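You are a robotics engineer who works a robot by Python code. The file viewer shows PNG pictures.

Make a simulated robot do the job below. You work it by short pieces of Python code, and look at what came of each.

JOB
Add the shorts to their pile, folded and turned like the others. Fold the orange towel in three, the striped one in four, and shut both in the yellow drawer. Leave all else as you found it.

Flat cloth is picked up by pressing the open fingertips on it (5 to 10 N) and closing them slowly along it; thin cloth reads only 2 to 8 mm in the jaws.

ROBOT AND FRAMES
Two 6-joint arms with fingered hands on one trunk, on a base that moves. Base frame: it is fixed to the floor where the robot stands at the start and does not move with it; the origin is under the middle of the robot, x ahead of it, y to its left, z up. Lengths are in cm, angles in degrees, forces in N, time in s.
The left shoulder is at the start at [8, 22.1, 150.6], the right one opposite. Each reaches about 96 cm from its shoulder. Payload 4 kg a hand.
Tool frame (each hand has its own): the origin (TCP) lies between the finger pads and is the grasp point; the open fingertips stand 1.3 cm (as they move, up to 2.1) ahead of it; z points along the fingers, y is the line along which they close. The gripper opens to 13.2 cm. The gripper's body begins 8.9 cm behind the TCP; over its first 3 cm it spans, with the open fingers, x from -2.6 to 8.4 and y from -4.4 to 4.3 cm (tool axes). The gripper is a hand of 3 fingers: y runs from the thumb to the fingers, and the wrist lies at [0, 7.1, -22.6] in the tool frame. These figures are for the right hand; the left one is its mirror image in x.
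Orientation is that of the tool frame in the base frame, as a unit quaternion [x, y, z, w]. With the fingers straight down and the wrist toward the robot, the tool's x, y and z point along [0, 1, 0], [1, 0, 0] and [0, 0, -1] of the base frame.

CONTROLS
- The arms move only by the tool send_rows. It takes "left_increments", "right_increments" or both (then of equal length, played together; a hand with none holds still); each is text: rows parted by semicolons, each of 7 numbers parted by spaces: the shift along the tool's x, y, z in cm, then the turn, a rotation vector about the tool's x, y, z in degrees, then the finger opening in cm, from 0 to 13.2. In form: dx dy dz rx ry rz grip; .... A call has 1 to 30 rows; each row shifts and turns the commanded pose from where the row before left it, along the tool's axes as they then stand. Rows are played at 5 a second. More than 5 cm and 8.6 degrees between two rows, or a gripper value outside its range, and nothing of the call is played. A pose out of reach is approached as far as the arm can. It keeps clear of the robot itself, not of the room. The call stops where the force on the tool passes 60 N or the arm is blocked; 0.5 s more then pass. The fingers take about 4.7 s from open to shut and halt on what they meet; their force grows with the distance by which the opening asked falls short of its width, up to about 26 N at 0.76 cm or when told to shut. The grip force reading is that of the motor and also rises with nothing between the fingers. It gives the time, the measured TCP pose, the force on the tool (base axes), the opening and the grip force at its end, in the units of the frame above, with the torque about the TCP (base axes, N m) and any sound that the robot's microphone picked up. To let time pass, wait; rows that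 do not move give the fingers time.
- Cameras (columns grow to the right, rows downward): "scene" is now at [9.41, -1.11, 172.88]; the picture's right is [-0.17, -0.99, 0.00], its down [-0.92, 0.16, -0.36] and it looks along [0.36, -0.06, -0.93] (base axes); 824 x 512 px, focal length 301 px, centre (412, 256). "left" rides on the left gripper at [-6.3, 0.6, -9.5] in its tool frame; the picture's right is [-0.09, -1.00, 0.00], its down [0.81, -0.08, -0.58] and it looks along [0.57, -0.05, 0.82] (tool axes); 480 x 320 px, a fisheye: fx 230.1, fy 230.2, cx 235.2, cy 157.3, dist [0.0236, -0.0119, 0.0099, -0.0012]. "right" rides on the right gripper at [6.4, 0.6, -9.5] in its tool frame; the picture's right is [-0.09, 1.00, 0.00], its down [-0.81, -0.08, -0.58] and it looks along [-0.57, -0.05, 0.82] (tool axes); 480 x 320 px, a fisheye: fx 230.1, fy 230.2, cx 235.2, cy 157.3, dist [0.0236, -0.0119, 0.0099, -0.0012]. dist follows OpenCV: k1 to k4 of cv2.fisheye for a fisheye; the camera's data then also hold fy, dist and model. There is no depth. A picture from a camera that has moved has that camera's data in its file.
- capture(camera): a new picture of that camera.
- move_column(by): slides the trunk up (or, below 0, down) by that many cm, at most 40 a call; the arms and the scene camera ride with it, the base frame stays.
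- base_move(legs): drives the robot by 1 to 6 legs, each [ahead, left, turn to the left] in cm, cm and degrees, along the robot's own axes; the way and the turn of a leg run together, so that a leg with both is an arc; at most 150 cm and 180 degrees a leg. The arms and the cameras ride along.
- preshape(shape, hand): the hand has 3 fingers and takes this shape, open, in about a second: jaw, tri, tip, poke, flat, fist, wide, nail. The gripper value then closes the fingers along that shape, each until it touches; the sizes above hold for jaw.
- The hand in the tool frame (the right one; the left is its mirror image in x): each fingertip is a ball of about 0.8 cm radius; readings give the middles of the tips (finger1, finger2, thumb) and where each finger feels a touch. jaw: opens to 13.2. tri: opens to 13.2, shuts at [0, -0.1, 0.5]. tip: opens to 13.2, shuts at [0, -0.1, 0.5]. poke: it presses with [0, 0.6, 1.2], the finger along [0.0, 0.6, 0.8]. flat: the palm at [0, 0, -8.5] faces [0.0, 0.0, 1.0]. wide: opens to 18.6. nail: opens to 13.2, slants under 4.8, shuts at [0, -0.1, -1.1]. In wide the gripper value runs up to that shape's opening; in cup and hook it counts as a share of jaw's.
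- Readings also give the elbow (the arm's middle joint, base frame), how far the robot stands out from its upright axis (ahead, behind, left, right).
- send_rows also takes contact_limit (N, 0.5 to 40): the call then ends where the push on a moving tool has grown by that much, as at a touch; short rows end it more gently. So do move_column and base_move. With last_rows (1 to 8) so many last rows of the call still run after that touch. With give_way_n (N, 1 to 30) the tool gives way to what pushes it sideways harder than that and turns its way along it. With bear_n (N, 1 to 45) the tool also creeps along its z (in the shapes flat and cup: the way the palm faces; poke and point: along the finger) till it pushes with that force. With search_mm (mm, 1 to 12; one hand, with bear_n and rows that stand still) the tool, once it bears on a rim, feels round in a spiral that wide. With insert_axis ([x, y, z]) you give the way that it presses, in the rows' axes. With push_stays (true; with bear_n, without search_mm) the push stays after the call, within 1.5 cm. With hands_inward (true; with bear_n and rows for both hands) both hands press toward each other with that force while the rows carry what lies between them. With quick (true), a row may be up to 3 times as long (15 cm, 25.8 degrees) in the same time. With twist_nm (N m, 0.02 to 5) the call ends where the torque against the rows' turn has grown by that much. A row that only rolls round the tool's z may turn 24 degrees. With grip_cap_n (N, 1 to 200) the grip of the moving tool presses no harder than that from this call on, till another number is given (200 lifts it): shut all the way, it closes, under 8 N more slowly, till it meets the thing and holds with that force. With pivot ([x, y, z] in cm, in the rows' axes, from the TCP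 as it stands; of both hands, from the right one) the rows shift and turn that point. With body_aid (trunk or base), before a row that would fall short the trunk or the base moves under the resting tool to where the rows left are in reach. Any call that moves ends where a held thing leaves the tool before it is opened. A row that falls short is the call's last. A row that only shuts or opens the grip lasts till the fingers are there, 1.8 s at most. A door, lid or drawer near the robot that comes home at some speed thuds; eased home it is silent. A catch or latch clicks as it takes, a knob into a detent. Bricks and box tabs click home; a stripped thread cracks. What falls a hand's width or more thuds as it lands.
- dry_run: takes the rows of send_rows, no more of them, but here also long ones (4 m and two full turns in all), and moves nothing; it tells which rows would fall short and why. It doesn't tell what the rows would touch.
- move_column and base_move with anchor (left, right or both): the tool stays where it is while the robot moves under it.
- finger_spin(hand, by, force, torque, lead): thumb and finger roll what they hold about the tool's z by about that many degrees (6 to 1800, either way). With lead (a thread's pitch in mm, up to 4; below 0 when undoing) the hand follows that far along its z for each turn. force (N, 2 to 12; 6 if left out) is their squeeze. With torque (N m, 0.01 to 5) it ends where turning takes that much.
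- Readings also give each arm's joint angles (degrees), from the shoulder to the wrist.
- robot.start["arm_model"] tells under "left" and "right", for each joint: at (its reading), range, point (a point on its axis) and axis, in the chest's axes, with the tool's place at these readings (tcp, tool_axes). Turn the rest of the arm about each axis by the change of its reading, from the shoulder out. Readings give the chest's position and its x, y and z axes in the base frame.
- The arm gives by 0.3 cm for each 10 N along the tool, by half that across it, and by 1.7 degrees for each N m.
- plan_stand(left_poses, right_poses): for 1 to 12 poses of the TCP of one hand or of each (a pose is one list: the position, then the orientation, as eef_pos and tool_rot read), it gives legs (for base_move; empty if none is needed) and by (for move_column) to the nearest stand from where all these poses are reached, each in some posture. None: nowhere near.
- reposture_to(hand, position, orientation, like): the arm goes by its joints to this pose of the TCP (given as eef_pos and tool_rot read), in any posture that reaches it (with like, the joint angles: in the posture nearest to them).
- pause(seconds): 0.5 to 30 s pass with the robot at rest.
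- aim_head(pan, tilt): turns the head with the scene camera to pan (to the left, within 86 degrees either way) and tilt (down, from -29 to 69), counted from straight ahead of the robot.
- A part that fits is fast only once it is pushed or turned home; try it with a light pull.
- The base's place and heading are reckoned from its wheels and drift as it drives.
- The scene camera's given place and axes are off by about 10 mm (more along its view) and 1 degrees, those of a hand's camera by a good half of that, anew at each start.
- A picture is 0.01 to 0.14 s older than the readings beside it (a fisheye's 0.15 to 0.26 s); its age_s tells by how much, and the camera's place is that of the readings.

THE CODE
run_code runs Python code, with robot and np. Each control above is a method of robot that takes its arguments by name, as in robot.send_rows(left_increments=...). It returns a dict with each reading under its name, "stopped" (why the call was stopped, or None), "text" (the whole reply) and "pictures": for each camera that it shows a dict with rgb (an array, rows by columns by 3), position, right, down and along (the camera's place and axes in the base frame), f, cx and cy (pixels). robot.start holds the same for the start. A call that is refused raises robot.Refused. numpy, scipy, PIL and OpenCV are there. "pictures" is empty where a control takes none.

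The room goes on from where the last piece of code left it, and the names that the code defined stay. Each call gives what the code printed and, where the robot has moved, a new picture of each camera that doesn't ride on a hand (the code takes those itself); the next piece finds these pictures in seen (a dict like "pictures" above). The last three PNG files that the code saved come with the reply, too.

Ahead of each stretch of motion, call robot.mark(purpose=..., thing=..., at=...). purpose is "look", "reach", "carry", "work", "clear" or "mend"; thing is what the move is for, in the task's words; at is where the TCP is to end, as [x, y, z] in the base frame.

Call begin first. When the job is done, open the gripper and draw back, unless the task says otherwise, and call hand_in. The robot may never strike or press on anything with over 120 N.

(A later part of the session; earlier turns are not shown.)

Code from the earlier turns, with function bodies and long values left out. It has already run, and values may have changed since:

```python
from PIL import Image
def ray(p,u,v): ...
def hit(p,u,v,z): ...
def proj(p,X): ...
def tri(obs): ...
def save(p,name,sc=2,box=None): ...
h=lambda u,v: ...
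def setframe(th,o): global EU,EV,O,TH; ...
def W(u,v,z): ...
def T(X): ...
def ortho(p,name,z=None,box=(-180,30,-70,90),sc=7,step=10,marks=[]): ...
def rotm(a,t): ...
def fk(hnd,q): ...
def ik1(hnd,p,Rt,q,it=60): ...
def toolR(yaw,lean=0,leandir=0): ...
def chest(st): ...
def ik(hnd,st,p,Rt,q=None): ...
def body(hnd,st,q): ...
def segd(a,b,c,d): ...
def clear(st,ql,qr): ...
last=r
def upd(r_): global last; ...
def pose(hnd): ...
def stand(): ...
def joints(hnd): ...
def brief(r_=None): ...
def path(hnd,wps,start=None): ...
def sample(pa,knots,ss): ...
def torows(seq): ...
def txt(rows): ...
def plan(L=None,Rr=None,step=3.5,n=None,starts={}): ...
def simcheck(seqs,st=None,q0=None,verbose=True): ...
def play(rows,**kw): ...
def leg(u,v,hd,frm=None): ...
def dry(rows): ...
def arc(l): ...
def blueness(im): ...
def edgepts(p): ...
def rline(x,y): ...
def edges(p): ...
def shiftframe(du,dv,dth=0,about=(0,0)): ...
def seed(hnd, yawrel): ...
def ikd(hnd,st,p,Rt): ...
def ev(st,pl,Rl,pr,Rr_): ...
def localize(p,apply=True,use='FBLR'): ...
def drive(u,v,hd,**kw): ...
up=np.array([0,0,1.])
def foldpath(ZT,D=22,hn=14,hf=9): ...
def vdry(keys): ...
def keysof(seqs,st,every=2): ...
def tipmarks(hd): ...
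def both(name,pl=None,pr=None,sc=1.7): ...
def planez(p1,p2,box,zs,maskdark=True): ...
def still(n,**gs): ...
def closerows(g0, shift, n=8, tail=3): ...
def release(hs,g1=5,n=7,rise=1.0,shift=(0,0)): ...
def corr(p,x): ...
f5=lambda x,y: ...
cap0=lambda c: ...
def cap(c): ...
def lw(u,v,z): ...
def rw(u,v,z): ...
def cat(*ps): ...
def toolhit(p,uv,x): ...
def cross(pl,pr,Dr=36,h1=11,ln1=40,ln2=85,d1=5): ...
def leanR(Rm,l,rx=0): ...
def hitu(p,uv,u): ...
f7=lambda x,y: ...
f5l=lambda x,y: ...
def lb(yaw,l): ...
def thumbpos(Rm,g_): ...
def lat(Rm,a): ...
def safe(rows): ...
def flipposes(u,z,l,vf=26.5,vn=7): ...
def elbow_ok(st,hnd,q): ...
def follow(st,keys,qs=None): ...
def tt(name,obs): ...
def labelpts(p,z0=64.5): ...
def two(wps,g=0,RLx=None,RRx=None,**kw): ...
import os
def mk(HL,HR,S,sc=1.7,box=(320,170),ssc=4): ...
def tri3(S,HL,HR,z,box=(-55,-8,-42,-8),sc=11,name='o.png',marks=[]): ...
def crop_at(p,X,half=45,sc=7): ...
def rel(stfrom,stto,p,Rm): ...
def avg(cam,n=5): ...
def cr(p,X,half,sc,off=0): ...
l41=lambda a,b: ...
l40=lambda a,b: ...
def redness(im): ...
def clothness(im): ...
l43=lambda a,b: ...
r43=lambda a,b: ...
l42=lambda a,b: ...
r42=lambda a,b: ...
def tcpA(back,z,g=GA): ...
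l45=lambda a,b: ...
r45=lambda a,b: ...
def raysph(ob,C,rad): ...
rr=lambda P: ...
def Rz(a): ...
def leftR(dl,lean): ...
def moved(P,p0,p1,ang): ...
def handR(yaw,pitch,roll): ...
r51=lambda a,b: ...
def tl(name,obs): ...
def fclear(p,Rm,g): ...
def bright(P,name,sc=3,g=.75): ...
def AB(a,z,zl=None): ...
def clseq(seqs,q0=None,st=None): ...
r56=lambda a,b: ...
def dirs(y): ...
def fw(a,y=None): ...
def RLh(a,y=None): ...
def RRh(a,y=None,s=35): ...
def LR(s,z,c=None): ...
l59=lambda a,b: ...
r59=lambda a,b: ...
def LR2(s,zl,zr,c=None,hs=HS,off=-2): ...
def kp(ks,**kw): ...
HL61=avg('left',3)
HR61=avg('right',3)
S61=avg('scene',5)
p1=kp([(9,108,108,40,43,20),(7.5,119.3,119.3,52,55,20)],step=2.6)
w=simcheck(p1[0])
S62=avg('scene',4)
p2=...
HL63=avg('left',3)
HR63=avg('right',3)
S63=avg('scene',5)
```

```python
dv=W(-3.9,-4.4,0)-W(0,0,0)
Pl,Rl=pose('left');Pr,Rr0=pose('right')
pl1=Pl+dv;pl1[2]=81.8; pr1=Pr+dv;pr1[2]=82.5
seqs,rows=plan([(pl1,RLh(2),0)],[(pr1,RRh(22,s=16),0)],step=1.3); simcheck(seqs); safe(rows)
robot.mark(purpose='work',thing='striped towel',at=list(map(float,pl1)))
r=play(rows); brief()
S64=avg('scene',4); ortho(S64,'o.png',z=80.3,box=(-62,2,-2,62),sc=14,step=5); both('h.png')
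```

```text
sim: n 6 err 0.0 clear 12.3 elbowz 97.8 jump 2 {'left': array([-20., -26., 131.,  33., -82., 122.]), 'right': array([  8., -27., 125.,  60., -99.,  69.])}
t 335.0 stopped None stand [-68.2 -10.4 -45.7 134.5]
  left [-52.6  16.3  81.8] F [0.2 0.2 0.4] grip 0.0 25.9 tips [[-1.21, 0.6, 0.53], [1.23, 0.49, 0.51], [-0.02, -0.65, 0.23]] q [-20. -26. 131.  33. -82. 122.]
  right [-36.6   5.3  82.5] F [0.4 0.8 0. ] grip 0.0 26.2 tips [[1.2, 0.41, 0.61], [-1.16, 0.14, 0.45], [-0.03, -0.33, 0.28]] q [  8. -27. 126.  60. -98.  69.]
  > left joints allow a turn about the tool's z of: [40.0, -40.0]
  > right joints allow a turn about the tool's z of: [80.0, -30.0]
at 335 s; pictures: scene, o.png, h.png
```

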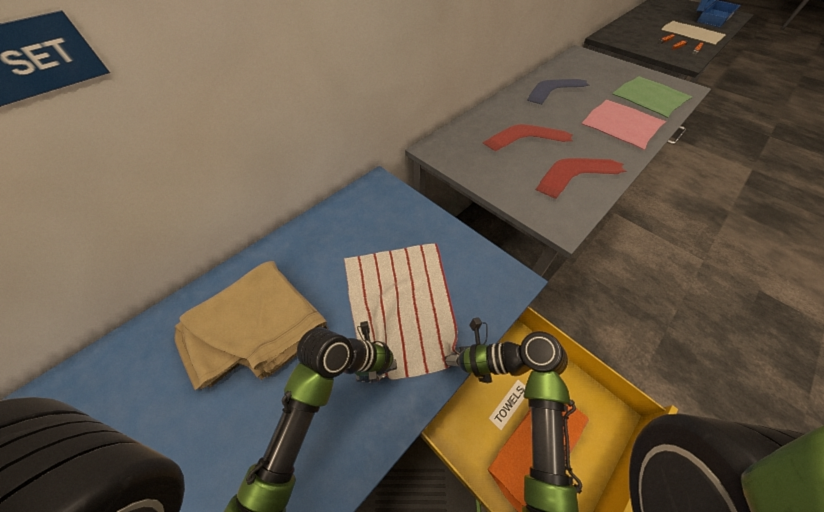

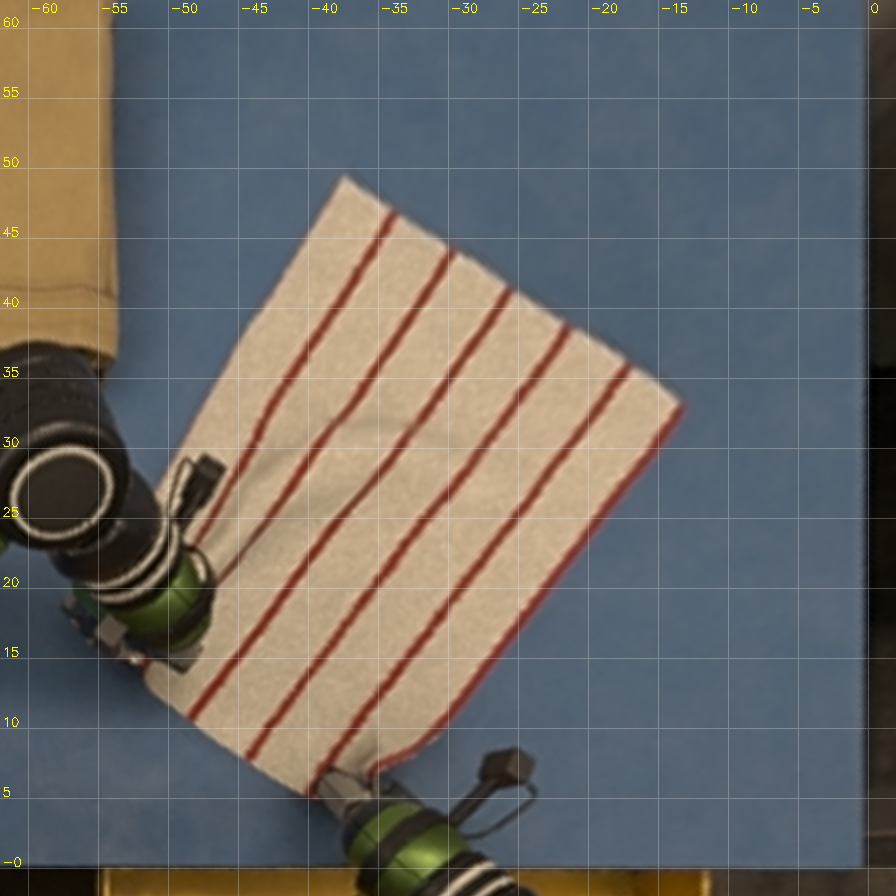

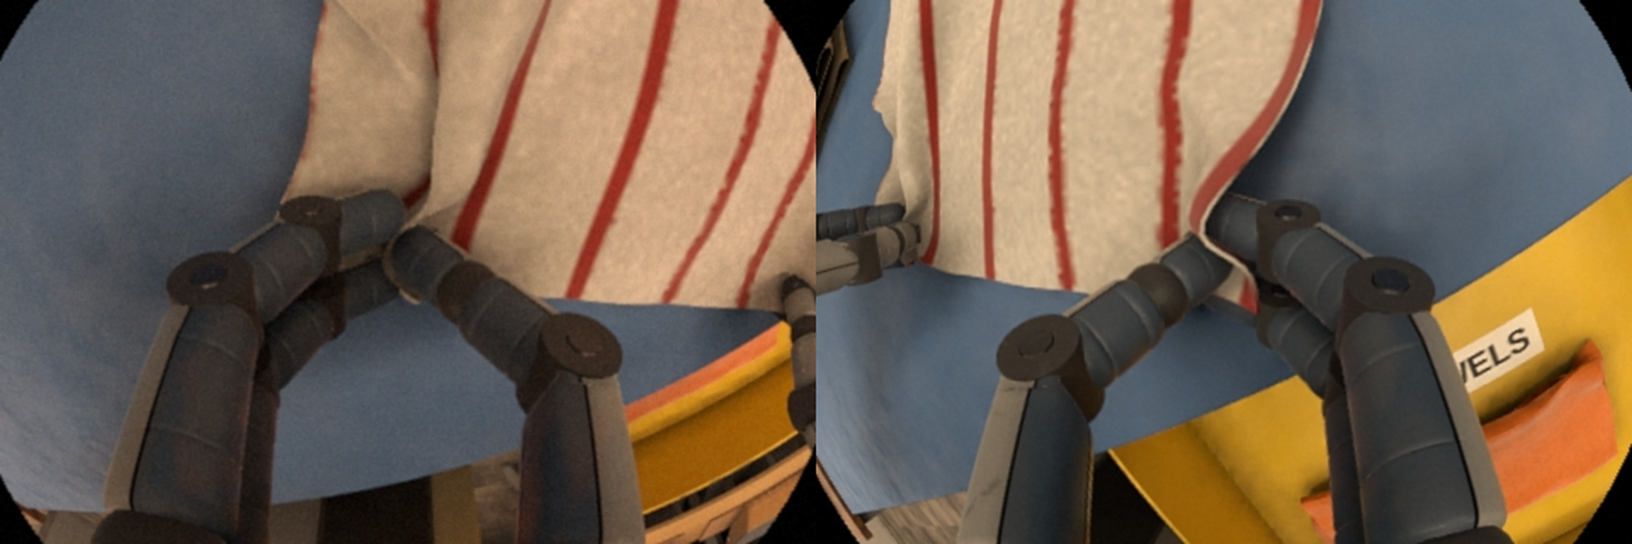

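```python
YE=-38; ee,nn=dirs(YE)
Pl,Rl=pose('left');Pr,Rr0=pose('right')
rl=release(['left','right'],g1=4.6,n=7,rise=0.3,shift={'left':tuple(2.2*nn),'right':tuple(-2.2*nn-0.3*ee)})
pl0=Pl+W(*(2.2*nn),0.3)-W(0,0,0); pr0=Pr+W(*(-2.2*nn-0.3*ee),0.3)-W(0,0,0)
qF=np.array([-27.3,38.6]);qN=np.array([-45.9,13.1])
Lw=[(pl0+up*4+W(0.3,0.8,0)-W(0,0,0),RLh(2),4.6),(W(-41,29,90),toolR(54),4.6),(W(*(qF-0.6*ee),87),toolR(55),4.6),(W(*qF,84),toolR(55),4.6)]
Rw_=[(pr0+up*3+W(1.8,-1.4,0)-W(0,0,0),RRh(18,s=12),4.6),(W(-37.5,6.5,89),RRh(8,s=5),4.6),(W(*(qN-0.8*nn),86.8),toolR(-128),4.6),(W(*qN,84),toolR(-128),4.6)]
seqs,rows=plan(Lw,Rw_,step=3.2,starts={'left':(pl0,Rl,4.6),'right':(pr0,Rr0,4.6)})
simcheck(seqs); clseq(seqs); rows={k:rl[k]+rows[k] for k in rows}; safe(rows)
robot.mark(purpose='reach',thing='striped towel',at=list(map(float,W(*qF,81.4))))
r=play(rows); brief()
HL65=avg('left',3);HR65=avg('right',3);S65=avg('scene',4); both('h.png',HL65,HR65)
ims=[]
for P_,bx,hd in((HL65,(-42,-10,24,54),'left'),(HR65,(-62,-30,-1,29),'right')):
    ortho(P_,'/tmp/t.png',z=80.25,box=bx,sc=24,step=2,marks=tipmarks(hd)); ims.append(np.array(Image.open('/tmp/t.png')))
os.remove('/tmp/t.png');Image.fromarray(np.hstack(ims)).save('o.png')
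ortho(S65,'o2.png',z=80.3,box=(-62,2,-2,62),sc=14,step=5)
```

```text
sim: n 14 err 0.0 clear 9.4 elbowz 96.8 jump 9 {'left': array([ -9.,  28.,  74.,  37., -87., 113.]), 'right': array([-32., -10., 122.,  36., -93., 123.])}
[16.8 17.9 19.3 18.7 17.6 16.4 15.7 15.7 15.8 15.4 14.9 12.3 10.   9.4  9.5]
t 339.8 stopped None stand [-68.1 -10.2 -45.7 134.5]
  left [-27.2  38.6  84. ] F [ 0.3 -0.  -0.1] grip 4.58 0.1 tips [[-1.22, 3.09, 0.52], [1.13, 3.12, 0.63], [0.01, -3.18, 0.38]] q [ -9.  27.  75.  38. -88. 113.]
  right [-45.9  13.2  83.9] F [-0.9 -0.1  0. ] grip 4.53 0.1 tips [[1.15, 3.07, 0.52], [-1.16, 3.07, 0.6], [-0.04, -3.18, 0.4]] q [-33. -10. 123.  36. -93. 123.]
  > left joints allow a turn about the tool's z of: [50.0, -50.0]
  > right joints allow a turn about the tool's z of: [40.0, -30.0]
at 340 s; pictures: scene, h.png, o.png, o2.png
```

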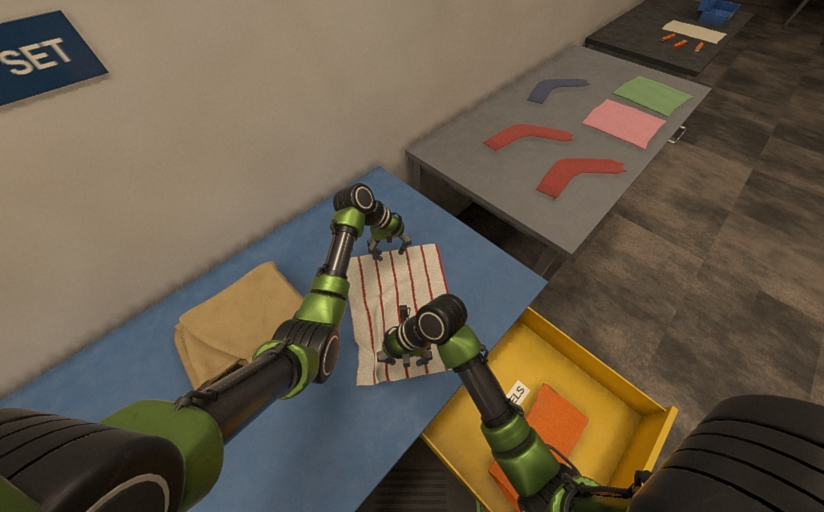

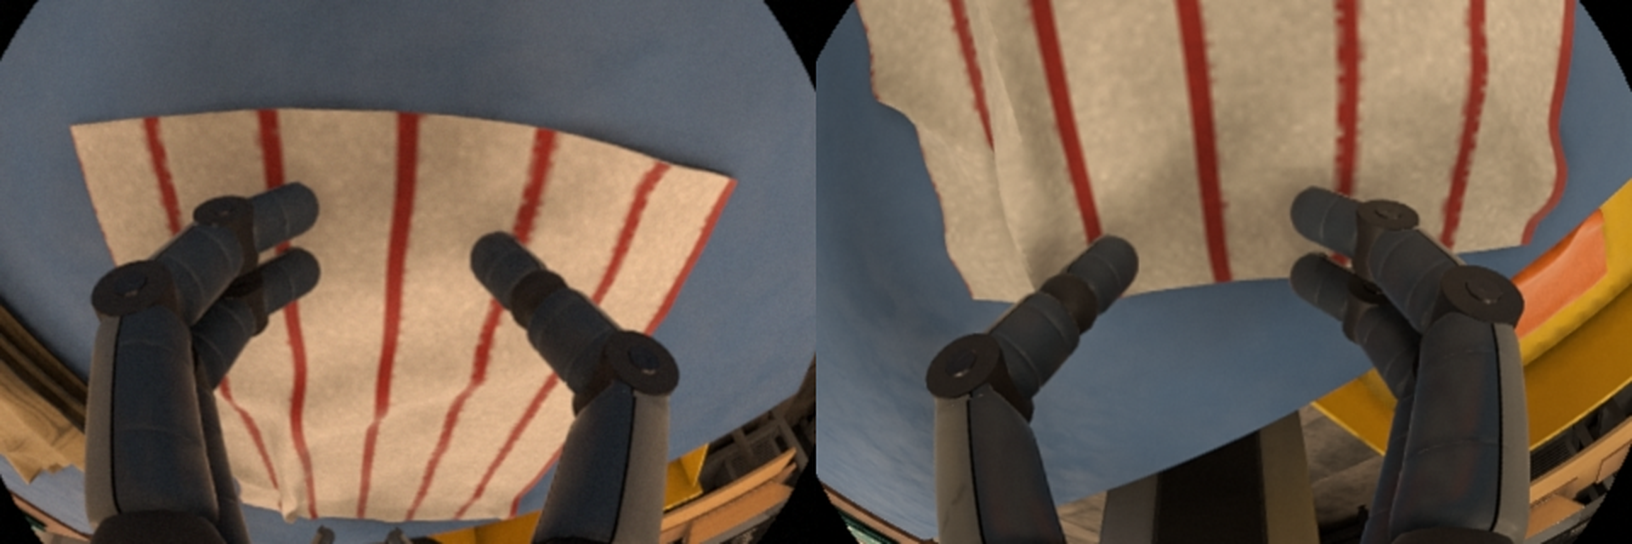

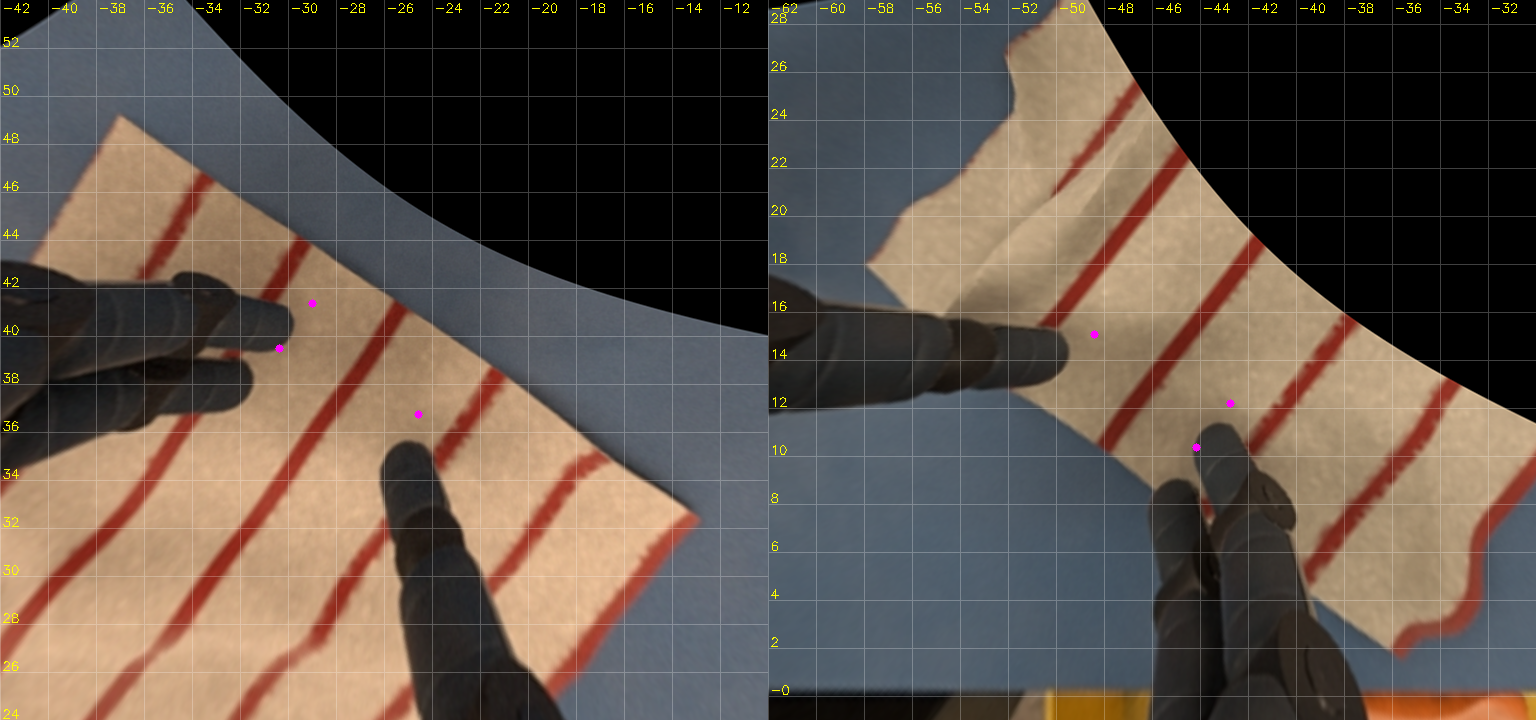

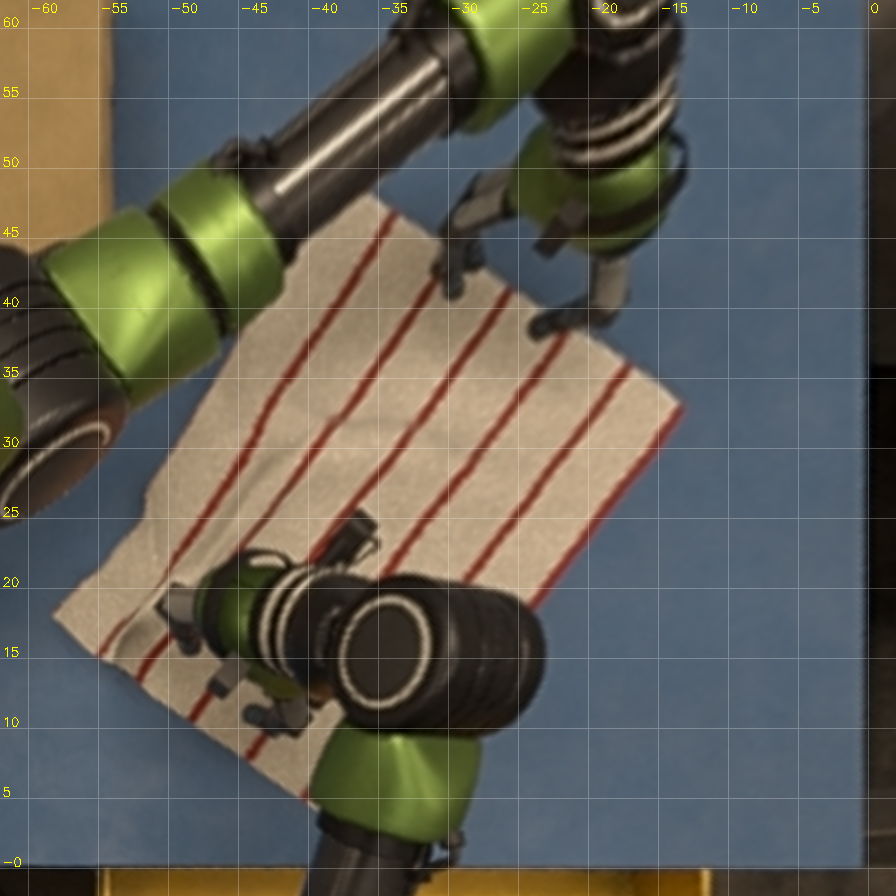

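```python
Pl,Rl=pose('left');Pr,Rr0=pose('right'); sh=W(*(-0.28*nn),0)-W(0,0,0)
pl1=Pl+sh;pl1[2]=81.65;pr1=Pr+sh;pr1[2]=81.65
robot.mark(purpose='work',thing='striped towel',at=list(map(float,pl1)))
seqs,rows=plan([(pl1,toolR(55),4.6)],[(pr1,toolR(-128),4.6)],n=3)
r=play(safe(rows))
r=play(still(4,left=4.6,right=4.6),bear_n=6); brief()
cr_=closerows(4.6,0,n=8,tail=1)
r=play({'left':cr_,'right':cr_},bear_n=6); brief()
both('h.png')
```

```text
t 342.2 stopped None stand [-68.2 -10.3 -45.7 134.5]
  left [-26.9  38.4  81.5] F [-0.8 -0.1  6.9] grip 4.65 0.1 tips [[-1.22, 3.09, 0.52], [1.2, 3.1, 0.53], [0.01, -3.18, 0.38]] q [-10.  27.  71.  37. -84. 111.]
  right [-45.7  12.9  81.5] F [-0.5 -0.9  6.2] grip 4.58 0.0 tips [[1.15, 3.07, 0.52], [-1.23, 3.03, 0.51], [-0.04, -3.18, 0.4]] q [-32. -11. 120.  36. -90. 120.]
  > left joints allow a turn about the tool's z of: [70.0, -50.0]
  > right joints allow a turn about the tool's z of: [40.0, -40.0]
t 343.8 stopped stopped in row 2 (left hand): the held thing left the tool; the commanded pose is now the measured one stand [-68.1 -10.3 -45.7 134.5]
  left [-26.8  38.4  81.5] F [ 0.8 -0.9  7.1] grip 4.26 0.0 tips [[-1.25, 2.86, 0.46], [1.15, 2.88, 0.51], [0.02, -3.03, 0.4]] q [-10.  28.  71.  37. -84. 111.]
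  right [-45.7  13.   81.3] F [-0.7 -0.4  4. ] grip 1.73 3.4 tips [[1.3, 1.35, 0.43], [-1.12, 1.29, 0.25], [-0.06, -1.28, 0.13]] q [-32. -11. 119.  36. -89. 120.]
  > left joints allow a turn about the tool's z of: [80.0, -50.0]
  > right joints allow a turn about the tool's z of: [40.0, -40.0]
  > stopped in row 2 (left hand): the held thing left the tool; the commanded pose is now the measured one
at 344 s; pictures: scene, h.png
```

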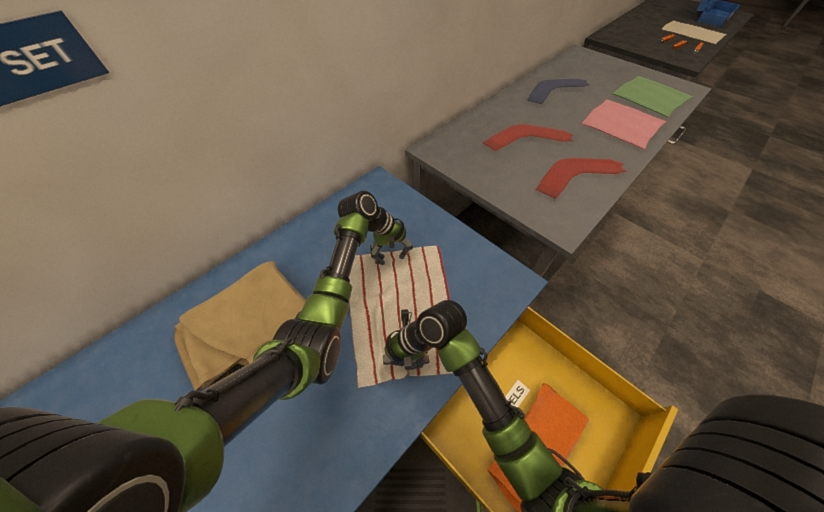

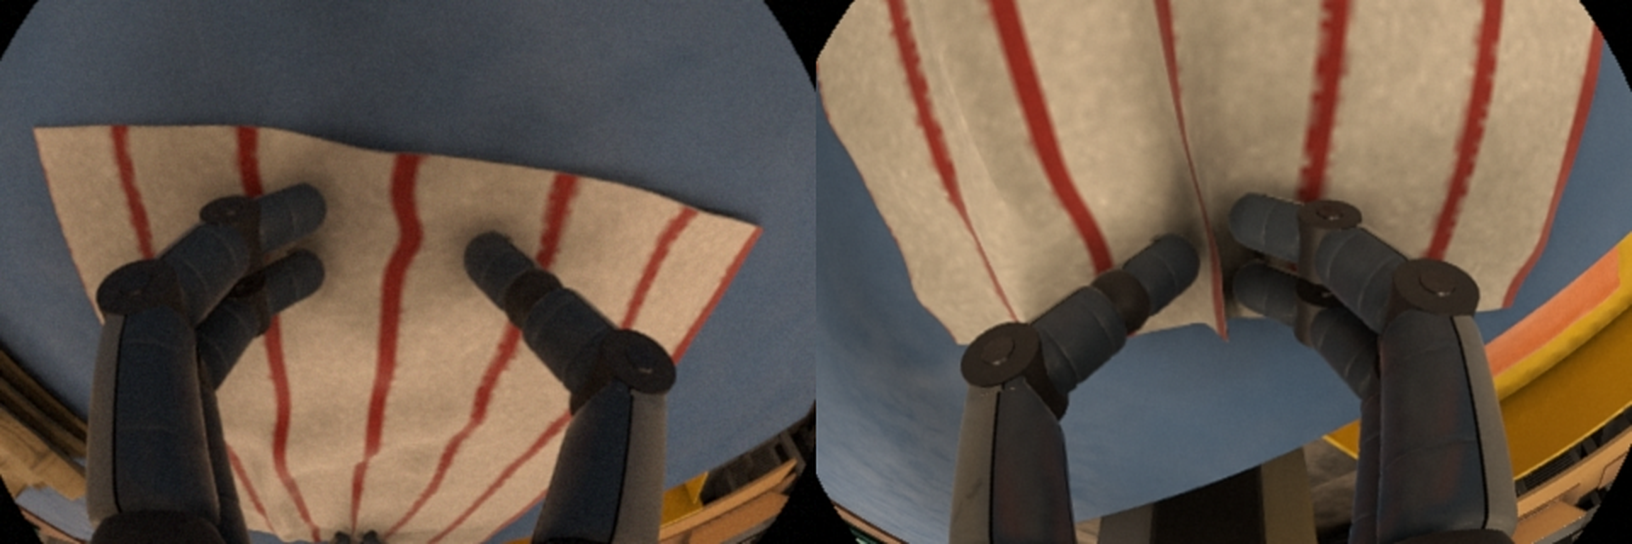

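```python
gl=[3.7,3.2,2.7,2.2,1.7,1.3,0,0,0]
r=play({'left':[np.r_[np.zeros(6),g] for g in gl],'right':[np.zeros(7)]*len(gl)},bear_n=6); brief()
both('h.png')
```

```text
t 346.2 stopped stopped in row 2 (left hand): the held thing left the tool; the commanded pose is now the measured one stand [-68.1 -10.2 -45.7 134.5]
  left [-26.8  38.4  81.5] F [ 0.7 -1.1  4.5] grip 3.15 0.0 tips [[-1.23, 2.34, 0.5], [1.17, 2.39, 0.59], [-0.03, -2.42, 0.33]] q [-10.  27.  71.  37. -84. 111.]
  right [-45.7  13.   81.2] F [0.2 0.4 1.9] grip 1.15 26.5 tips [[1.18, 0.68, 0.2], [-1.28, 0.74, 0.15], [0.06, -0.49, -0.12]] q [-32. -11. 119.  36. -89. 120.]
  > left joints allow a turn about the tool's z of: [70.0, -50.0]
  > right joints allow a turn about the tool's z of: [40.0, -40.0]
  > stopped in row 2 (left hand): the held thing left the tool; the commanded pose is now the measured one
at 346 s; pictures: scene, h.png
```

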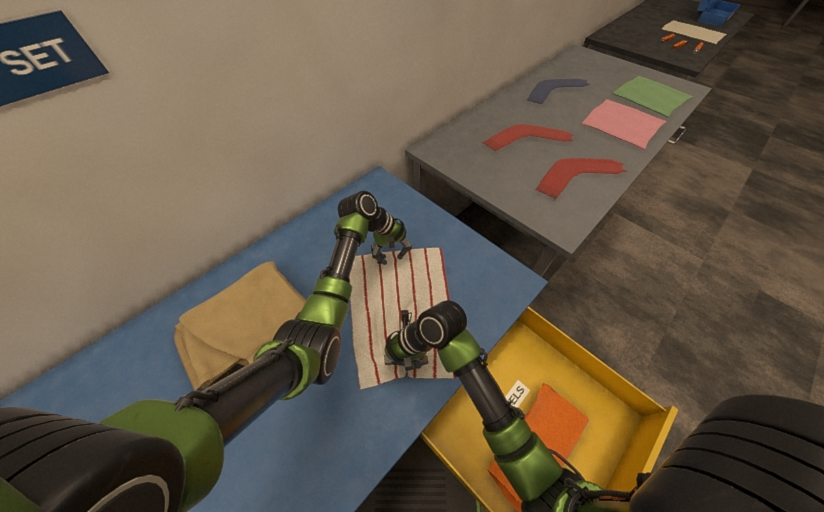

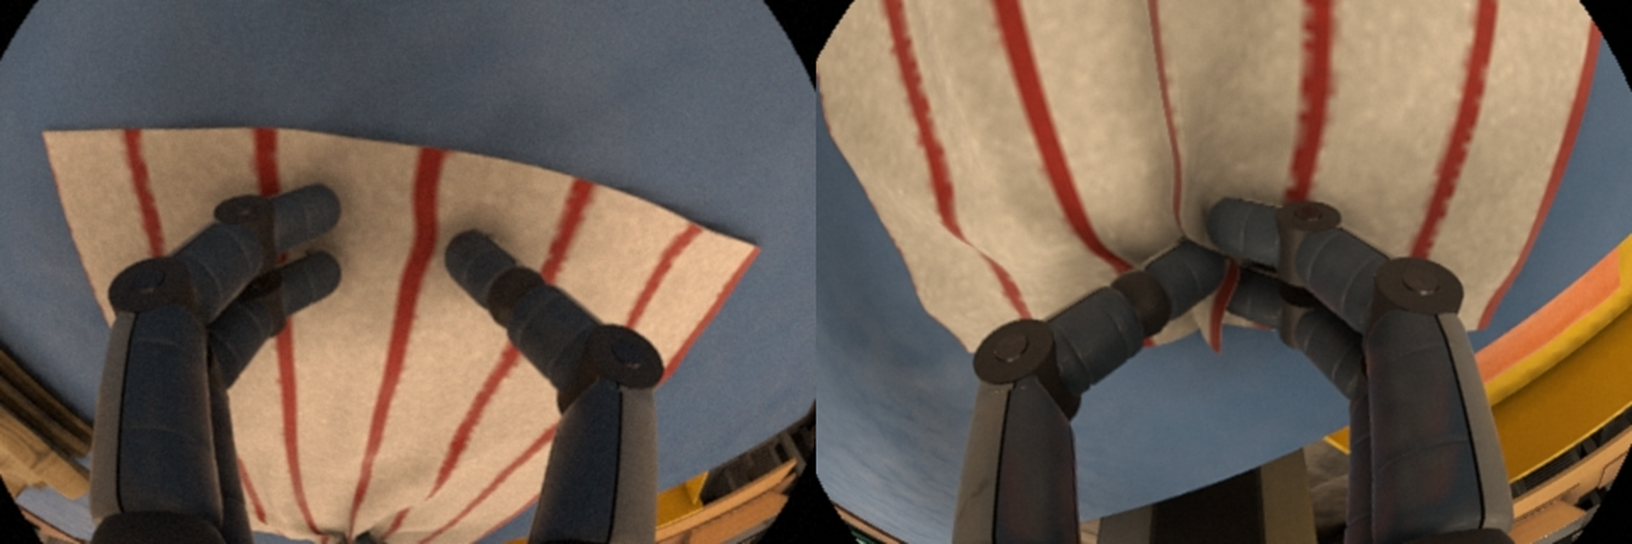

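```python
HL66=avg('left',4);HR66=avg('right',4); print(last['text'][:1500])
save(HR66,'r.png',7,(150,80,330,230)); 
ortho(HL66,'o.png',z=80.25,box=(-42,-10,24,54),sc=26,step=2,marks=tipmarks('left'))
```

```text
time_s: 346.2
left_eef_pos: [106.55, 33.43, 81.52]
left_tool_rot: [-0.089, 0.996, 0.002, 0.001]
left_contact_force: [-0.3, -1.3, 4.5]
left_mean force: [-0.5, 0.06, 3.33]
left_ft_torque: [0.06, -0.09, -0.01]
left_grip_width: 3.15
left_finger_force: 0.0
left_shape: jaw
left_fingertips: [[-1.23, 2.34, 0.5], [1.17, 2.39, 0.59], [-0.03, -2.42, 0.33]]
left_joint angles: [-9.7, 27.4, 0.0, 71.1, 37.0, -83.6, 111.1]
left_elbow: [71.3, 46.5, 102.9]
right_eef_pos: [75.23, 28.78, 81.21]
right_tool_rot: [0.998, 0.063, -0.002, 0.001]
right_contact_force: [0.4, 0.1, 1.9]
right_mean force: [0.61, -0.71, 5.85]
right_ft_torque: [-0.05, 0.01, 0.0]
right_grip_width: 1.15
right_finger_force: 26.5
right_shape: jaw
right_fingertips: [[1.18, 0.68, 0.2], [-1.28, 0.74, 0.15], [0.06, -0.49, -0.12]]
right_joint angles: [-32.4, -11.4, 0.0, 119.2, 35.8, -89.1, 120.1]
right_elbow: [47.4, 4.1, 97.0]
left joints allow a turn about the tool's z of: [70.0, -50.0]
right joints allow a turn about the tool's z of: [40.0, -40.0]
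trunk travel left (down, up): [-59.7, 24.3]
robot x, y, heading: [43.06, 28.17, -0.6]
stands out: [72.0, 29.0, 30.0, 32.0]
chest position: [42.96, 28.19, 134.48]
chest axes: [[0.9999, -0.012, -0.0016], [0.012, 0.9999, 0.0001], [0.0016, -0.0001, 1.0]]
head pan, tilt: [0.0, 55.0]
stopped in row 2 (left hand): the held thing left the tool; the commanded pose is now the measured one
at 346 s; pictures: r.png, o.png
```

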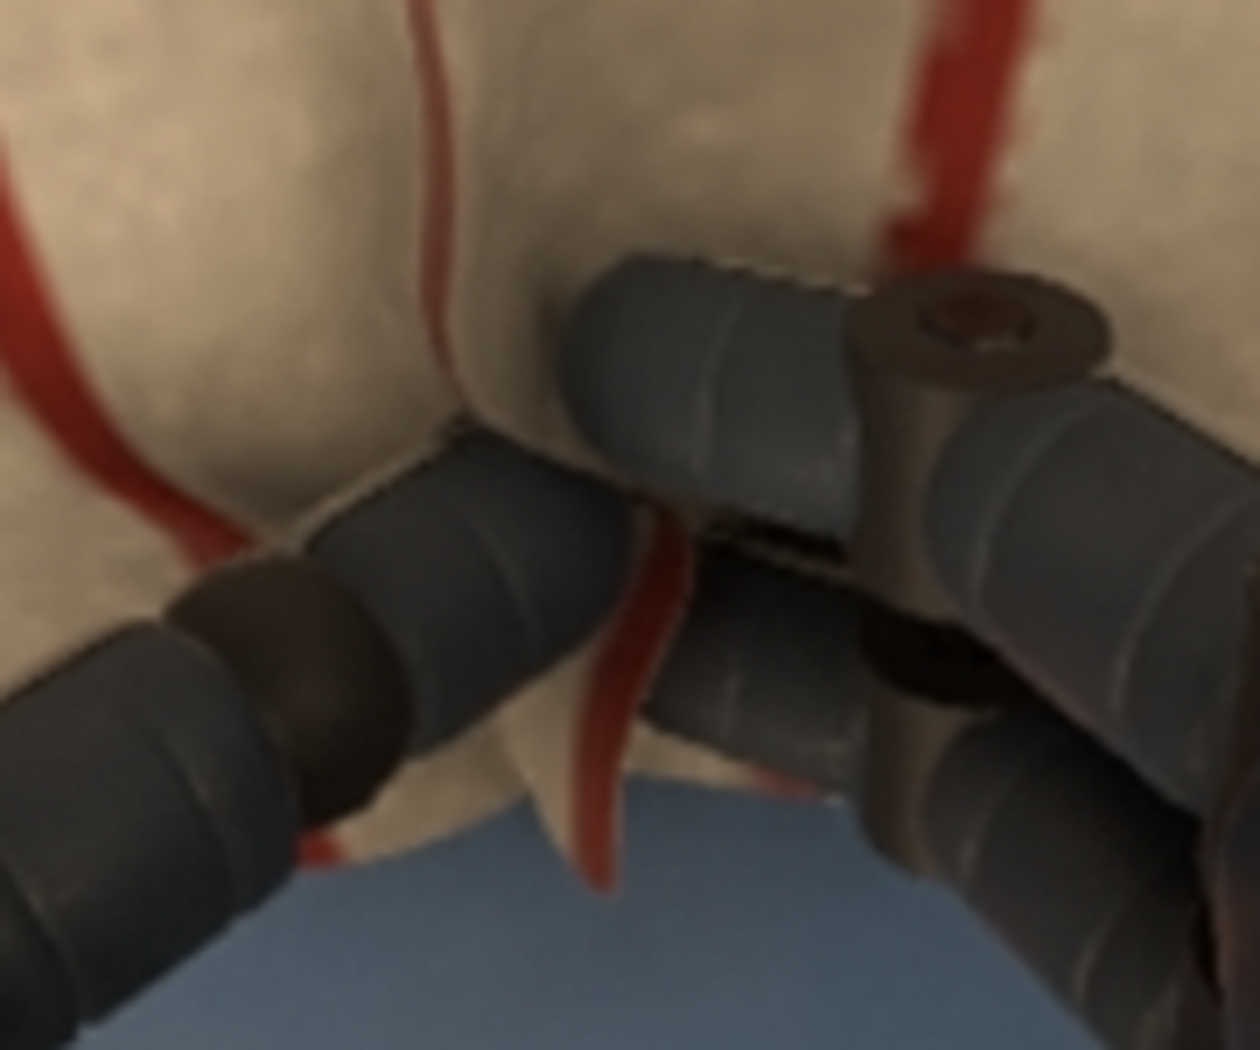

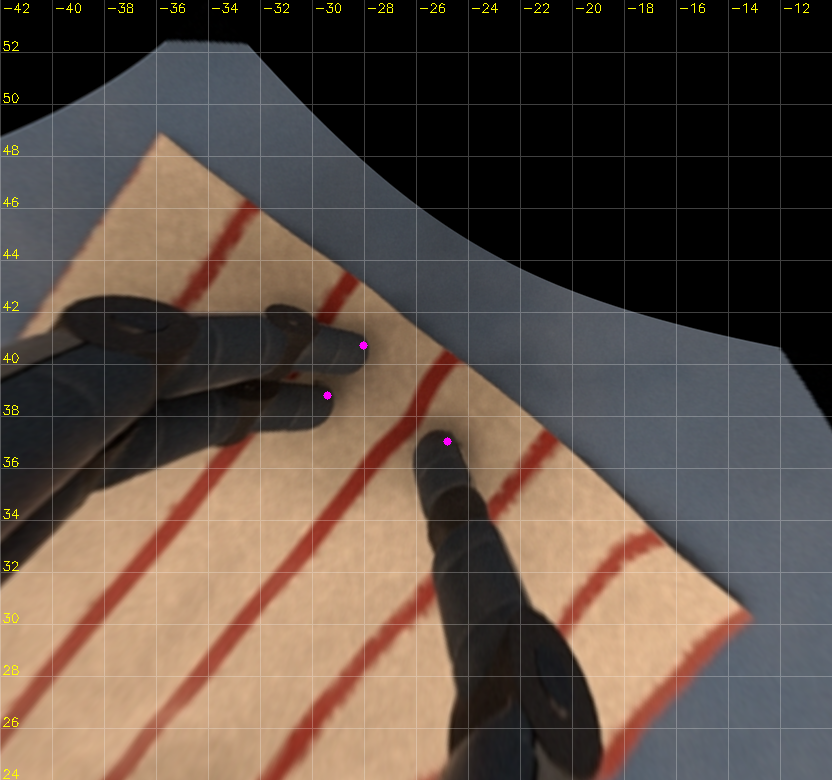

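```python
e2,n2=dirs(-39)
qS=np.array([-26.75,37.65])-0.35*e2-0.3*n2
RLp=lb(51,2.2)
Pl,Rl=pose('left')
seqs,rows=plan([(Pl+up*1.0,Rl,3.6),(W(*qS,82.7),RLp,5.6),(W(*qS,82.3),RLp,5.6),(W(*qS,81.65),RLp,5.6)],None,n=7)
robot.mark(purpose='mend',thing='striped towel',at=list(map(float,W(*qS,81.4))))
r=play(safe(rows))
r=play(still(4,left=5.6),bear_n=7.5); brief()
gl=[5.0,4.4,3.8,3.2,2.6,2.0,1.4,0,0,0]
r=play({'left':[np.r_[np.zeros(6),g] for g in gl]},bear_n=7.5); brief()
both('h.png')
```

```text
t 349.4 stopped None stand [-68.2 -10.3 -45.7 134.5]
  left [-26.7  37.2  81.6] F [-1.9 -0.1  7.8] grip 5.5 0.0 tips [[-1.22, 3.56, 0.48], [1.14, 3.68, 0.48], [0.02, -3.58, 0.4]] q [-11.  28.  71.  36. -86. 109.]
  right [-45.7  12.9  81.2] F [0.1 0.4 2.2] grip 1.08 26.0 tips [[1.14, 0.62, 0.27], [-1.28, 0.74, 0.15], [-0.06, -0.64, -0.02]] q [-32. -11. 119.  36. -89. 120.]
  > left joints allow a turn about the tool's z of: [70.0, -60.0]
t 354.2 stopped None stand [-68.1 -10.3 -45.7 134.5]
  left [-26.8  37.2  81.2] F [-0.5 -1.5  8.4] grip 1.33 26.1 tips [[-1.14, 0.87, 0.28], [1.16, 0.75, 0.25], [-0.01, -0.76, -0.02]] q [-11.  28.  70.  36. -86. 109.]
  right [-45.7  12.9  81.2] F [-0.5  0.8  2.4] grip 1.08 26.7 tips [[1.14, 0.62, 0.27], [-1.28, 0.74, 0.15], [-0.06, -0.64, -0.02]] q [-32. -11. 119.  36. -89. 120.]
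  > left joints allow a turn about the tool's z of: [70.0, -60.0]
at 354 s; pictures: scene, h.png
```

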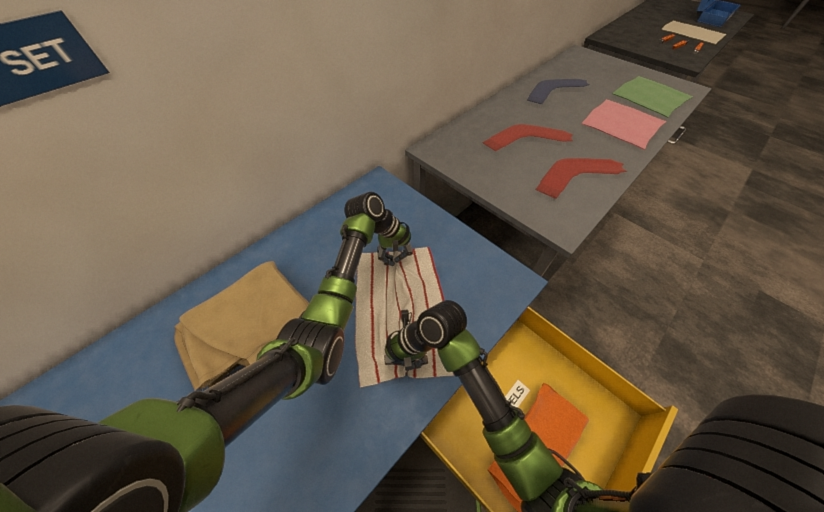

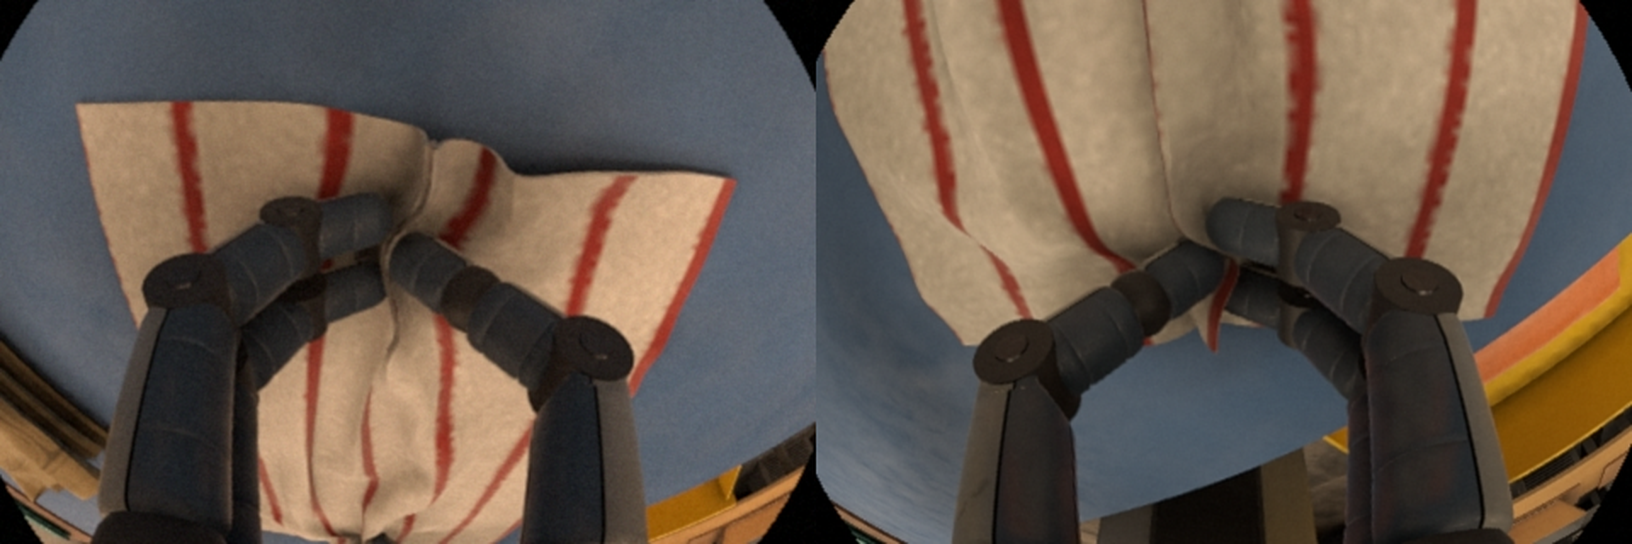

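```python
Pl,Rl=pose('left');Pr,Rr0=pose('right'); SPN=np.linalg.norm((Pl-Pr)[:2]); print(SPN)
robot.mark(purpose='carry',thing='striped towel',at=list(map(float,Pl+up*16)))
r=upd(robot.move_column(by=11)); brief()
Y1=-6; e1,n1=dirs(Y1); C1=np.array([-40,27.])
def RF(a,z,sp=None,y=None,c=None):
    e_x,n_x=dirs(Y1 if y is None else y); m=(C1 if c is None else c)+a*n_x; sp=SPN if sp is None else sp
    return W(*(m+sp/2*e_x),z),W(*(m-sp/2*e_x),z)
c0=T((Pl+Pr)/2)[:2]; print(c0)
HL67=avg('left',3);HR67=avg('right',3); both('h.png',HL67,HR67)
```

```text
30.77550324527611
t 356.2 stopped None stand [-68.  -10.2 -45.7 145.4]
  left [-26.8  37.2  91.8] F [-0.1  0.  -0.6] grip 1.17 26.0 tips [[-1.14, 0.87, 0.28], [1.21, 0.78, 0.28], [-0.01, -0.76, -0.02]] q [-11.  28.  70.  36. -85. 109.]
  right [-45.6  13.   92.1] F [ 0.5 -0.4 -0.5] grip 1.06 25.8 tips [[1.14, 0.62, 0.27], [-1.28, 0.74, 0.15], [0.01, -0.46, 0.07]] q [-32. -11. 119.  36. -89. 120.]
[-36.2  25.1]
at 356 s; pictures: scene, h.png
```

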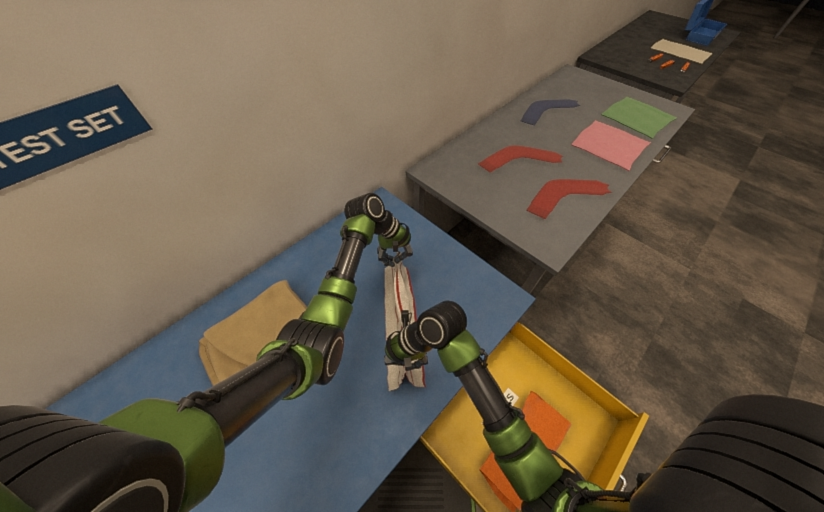

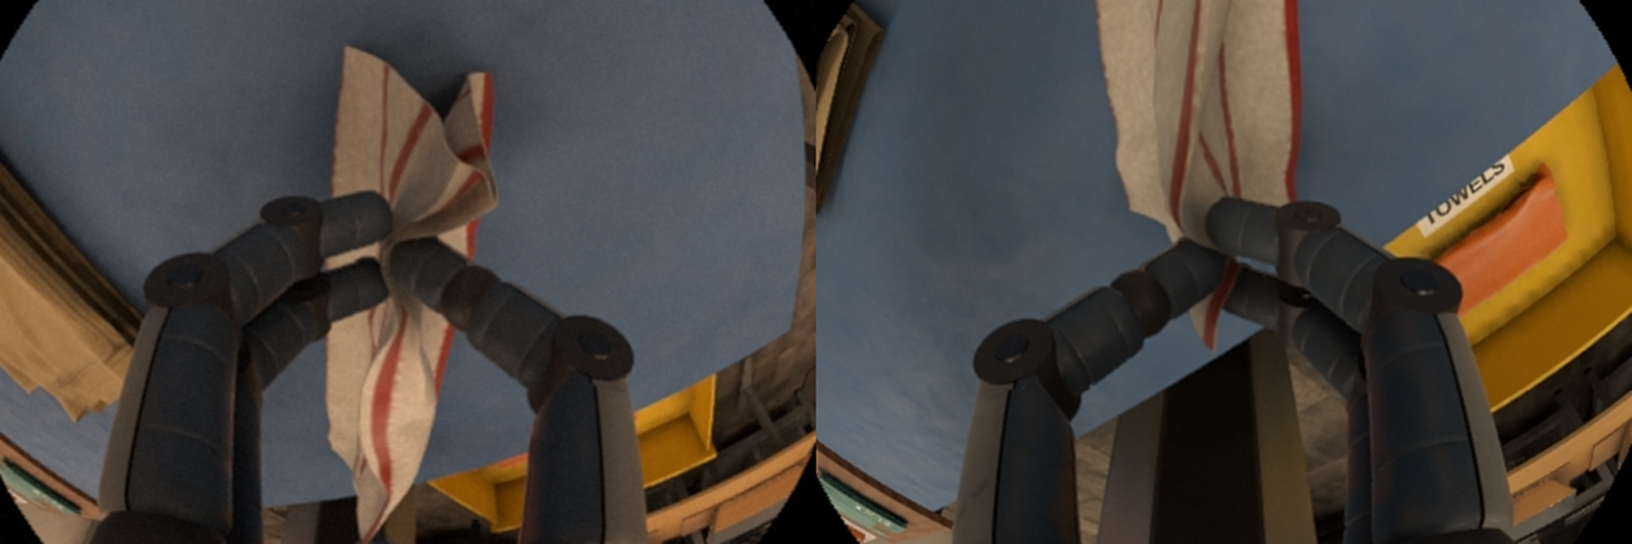

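```python
SP2=SPN+0.5
def kf(ks,**kw):
    Lw=[];Rw=[]
    for a,z,y,l in ks:
        pl_,pr_=RF(a,z,SP2,y); M=toolR(0,abs(l),y-90 if l>0 else y+90)@toolR(0).T
        Lw.append((pl_,M@lb(y+90+0.3,2.2),0));Rw.append((pr_,M@toolR(y-90),0))
    return plan(Lw,Rw,**kw)
for C1 in (np.array([-36.,27]),):
  for Y1 in (-6,-14):
    print(Y1)
    p1=kf([(-2,95.5,-30,0),(-7.5,96.3,Y1,0)],step=2.2); w=simcheck(p1[0])
    p2=kf([(-6,94.2,Y1,0),(0,88.3,Y1,4),(5.6,82.3,Y1,10)],step=1.6,starts={k:p1[0][k][-1] for k in p1[0]}); w2=simcheck(p2[0],q0=w[4])
    dry(cat(p1,p2)[1])
    for yy in (Y1+180,Y1+175):
        print(ikd('right',stand(),W(*C1,81.5),toolR(yy)),ikd('right',stand(),W(*C1,100),toolR(yy)))
```

```text
-6
sim: n 10 err 9.3 clear 10.0 elbowz 107.8 jump 5 {'left': array([ -9.,  27.,  77.,  24., -76., 140.]), 'right': array([  -7.,    4.,  111.,   45., -114.,   82.])}
sim: n 14 err 9.3 clear 15.5 elbowz 107.8 jump 3 {'left': array([  6.,   8.,  79.,  43., -63., 113.]), 'right': array([-34.,  -8., 101.,  30., -96.,  86.])}
dry: right hand would fall short: row 7, 8, 9, 10 (row 7: joint 5 at its end (1 is at the shoulder); short by 2.0 cm and 4.0 degrees; another posture of the arm reaches the last pose; with body_aid the robot looks for a place from which the rows are in reach)
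(array([-31.4,   6. ,  82.7,   7.1, -49.3, 169. ]), 0.0) (array([-31.4,   9.8, 109.4,   5.5, -79.6, 171. ]), np.float64(0.7662758386250027))
(array([-32.3,   6. ,  82.8,   2.2, -48.9, 171. ]), np.float64(2.6557836719141954)) (array([-32.3,   9.8, 109.4,   1.7, -79.3, 171. ]), np.float64(3.1723438812708205))
-14
sim: n 8 err 5.5 clear 10.0 elbowz 107.8 jump 5 {'left': array([-11.,  30.,  73.,  27., -77., 133.]), 'right': array([  -9.,   -1.,  116.,   45., -114.,   90.])}
sim: n 14 err 5.5 clear 16.0 elbowz 107.8 jump 3 {'left': array([  5.,  14.,  72.,  45., -67., 106.]), 'right': array([-37.,  -7., 100.,  30., -90.,  96.])}
dry: right hand would fall short: row 6, 7, 8 (row 6: joint 5 at its end (1 is at the shoulder); short by 1.0 cm and 2.0 degrees; another posture of the arm reaches the last pose; with body_aid the robot looks for a place from which the rows are in reach)
(array([ -32.8,    6. ,   82.8,   -0.8,  -48.9, -171. ]), np.float64(3.523553066225512)) (array([ -32.7,    9.8,  109.4,   -0.6,  -79.3, -171. ]), np.float64(3.7437787482338343))
(array([ -33.6,    6. ,   82.8,   -5.8,  -49.1, -170.9]), 0.0) (array([ -33.6,    9.8,  109.4,   -4.4,  -79.5, -171. ]), np.float64(1.3345970882680005))
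at 356 s; pictures: scene
```

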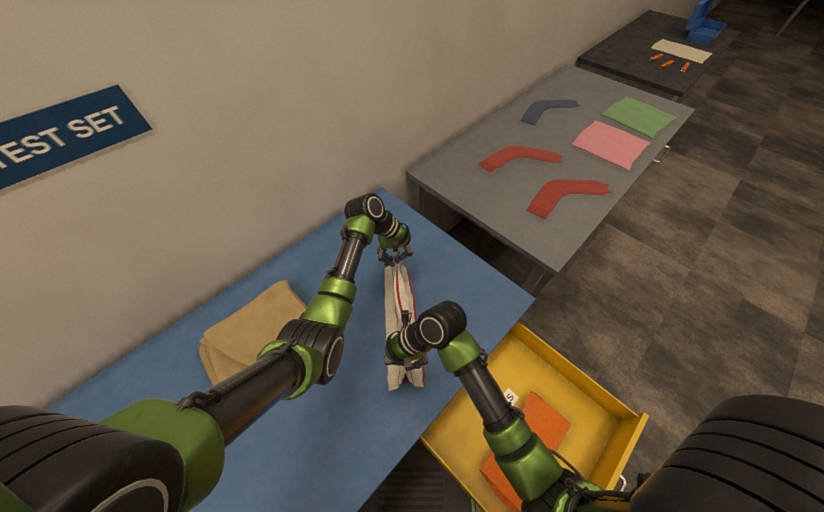

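```python
print(C1,Y1,SP2,SPN)
brief()
S=cap('scene'); save(S,'s.png',2)
```

```text
[-36.  27.] -14 31.27550324527611 30.77550324527611
t 356.2 stopped None stand [-68.  -10.2 -45.7 145.4]
  left [-26.8  37.2  91.8] F [-0.1  0.  -0.6] grip 1.17 26.0 tips [[-1.14, 0.87, 0.28], [1.21, 0.78, 0.28], [-0.01, -0.76, -0.02]] q [-11.  28.  70.  36. -85. 109.]
  right [-45.6  13.   92.1] F [ 0.5 -0.4 -0.5] grip 1.06 25.8 tips [[1.14, 0.62, 0.27], [-1.28, 0.74, 0.15], [0.01, -0.46, 0.07]] q [-32. -11. 119.  36. -89. 120.]
at 356 s; pictures: s.png
```

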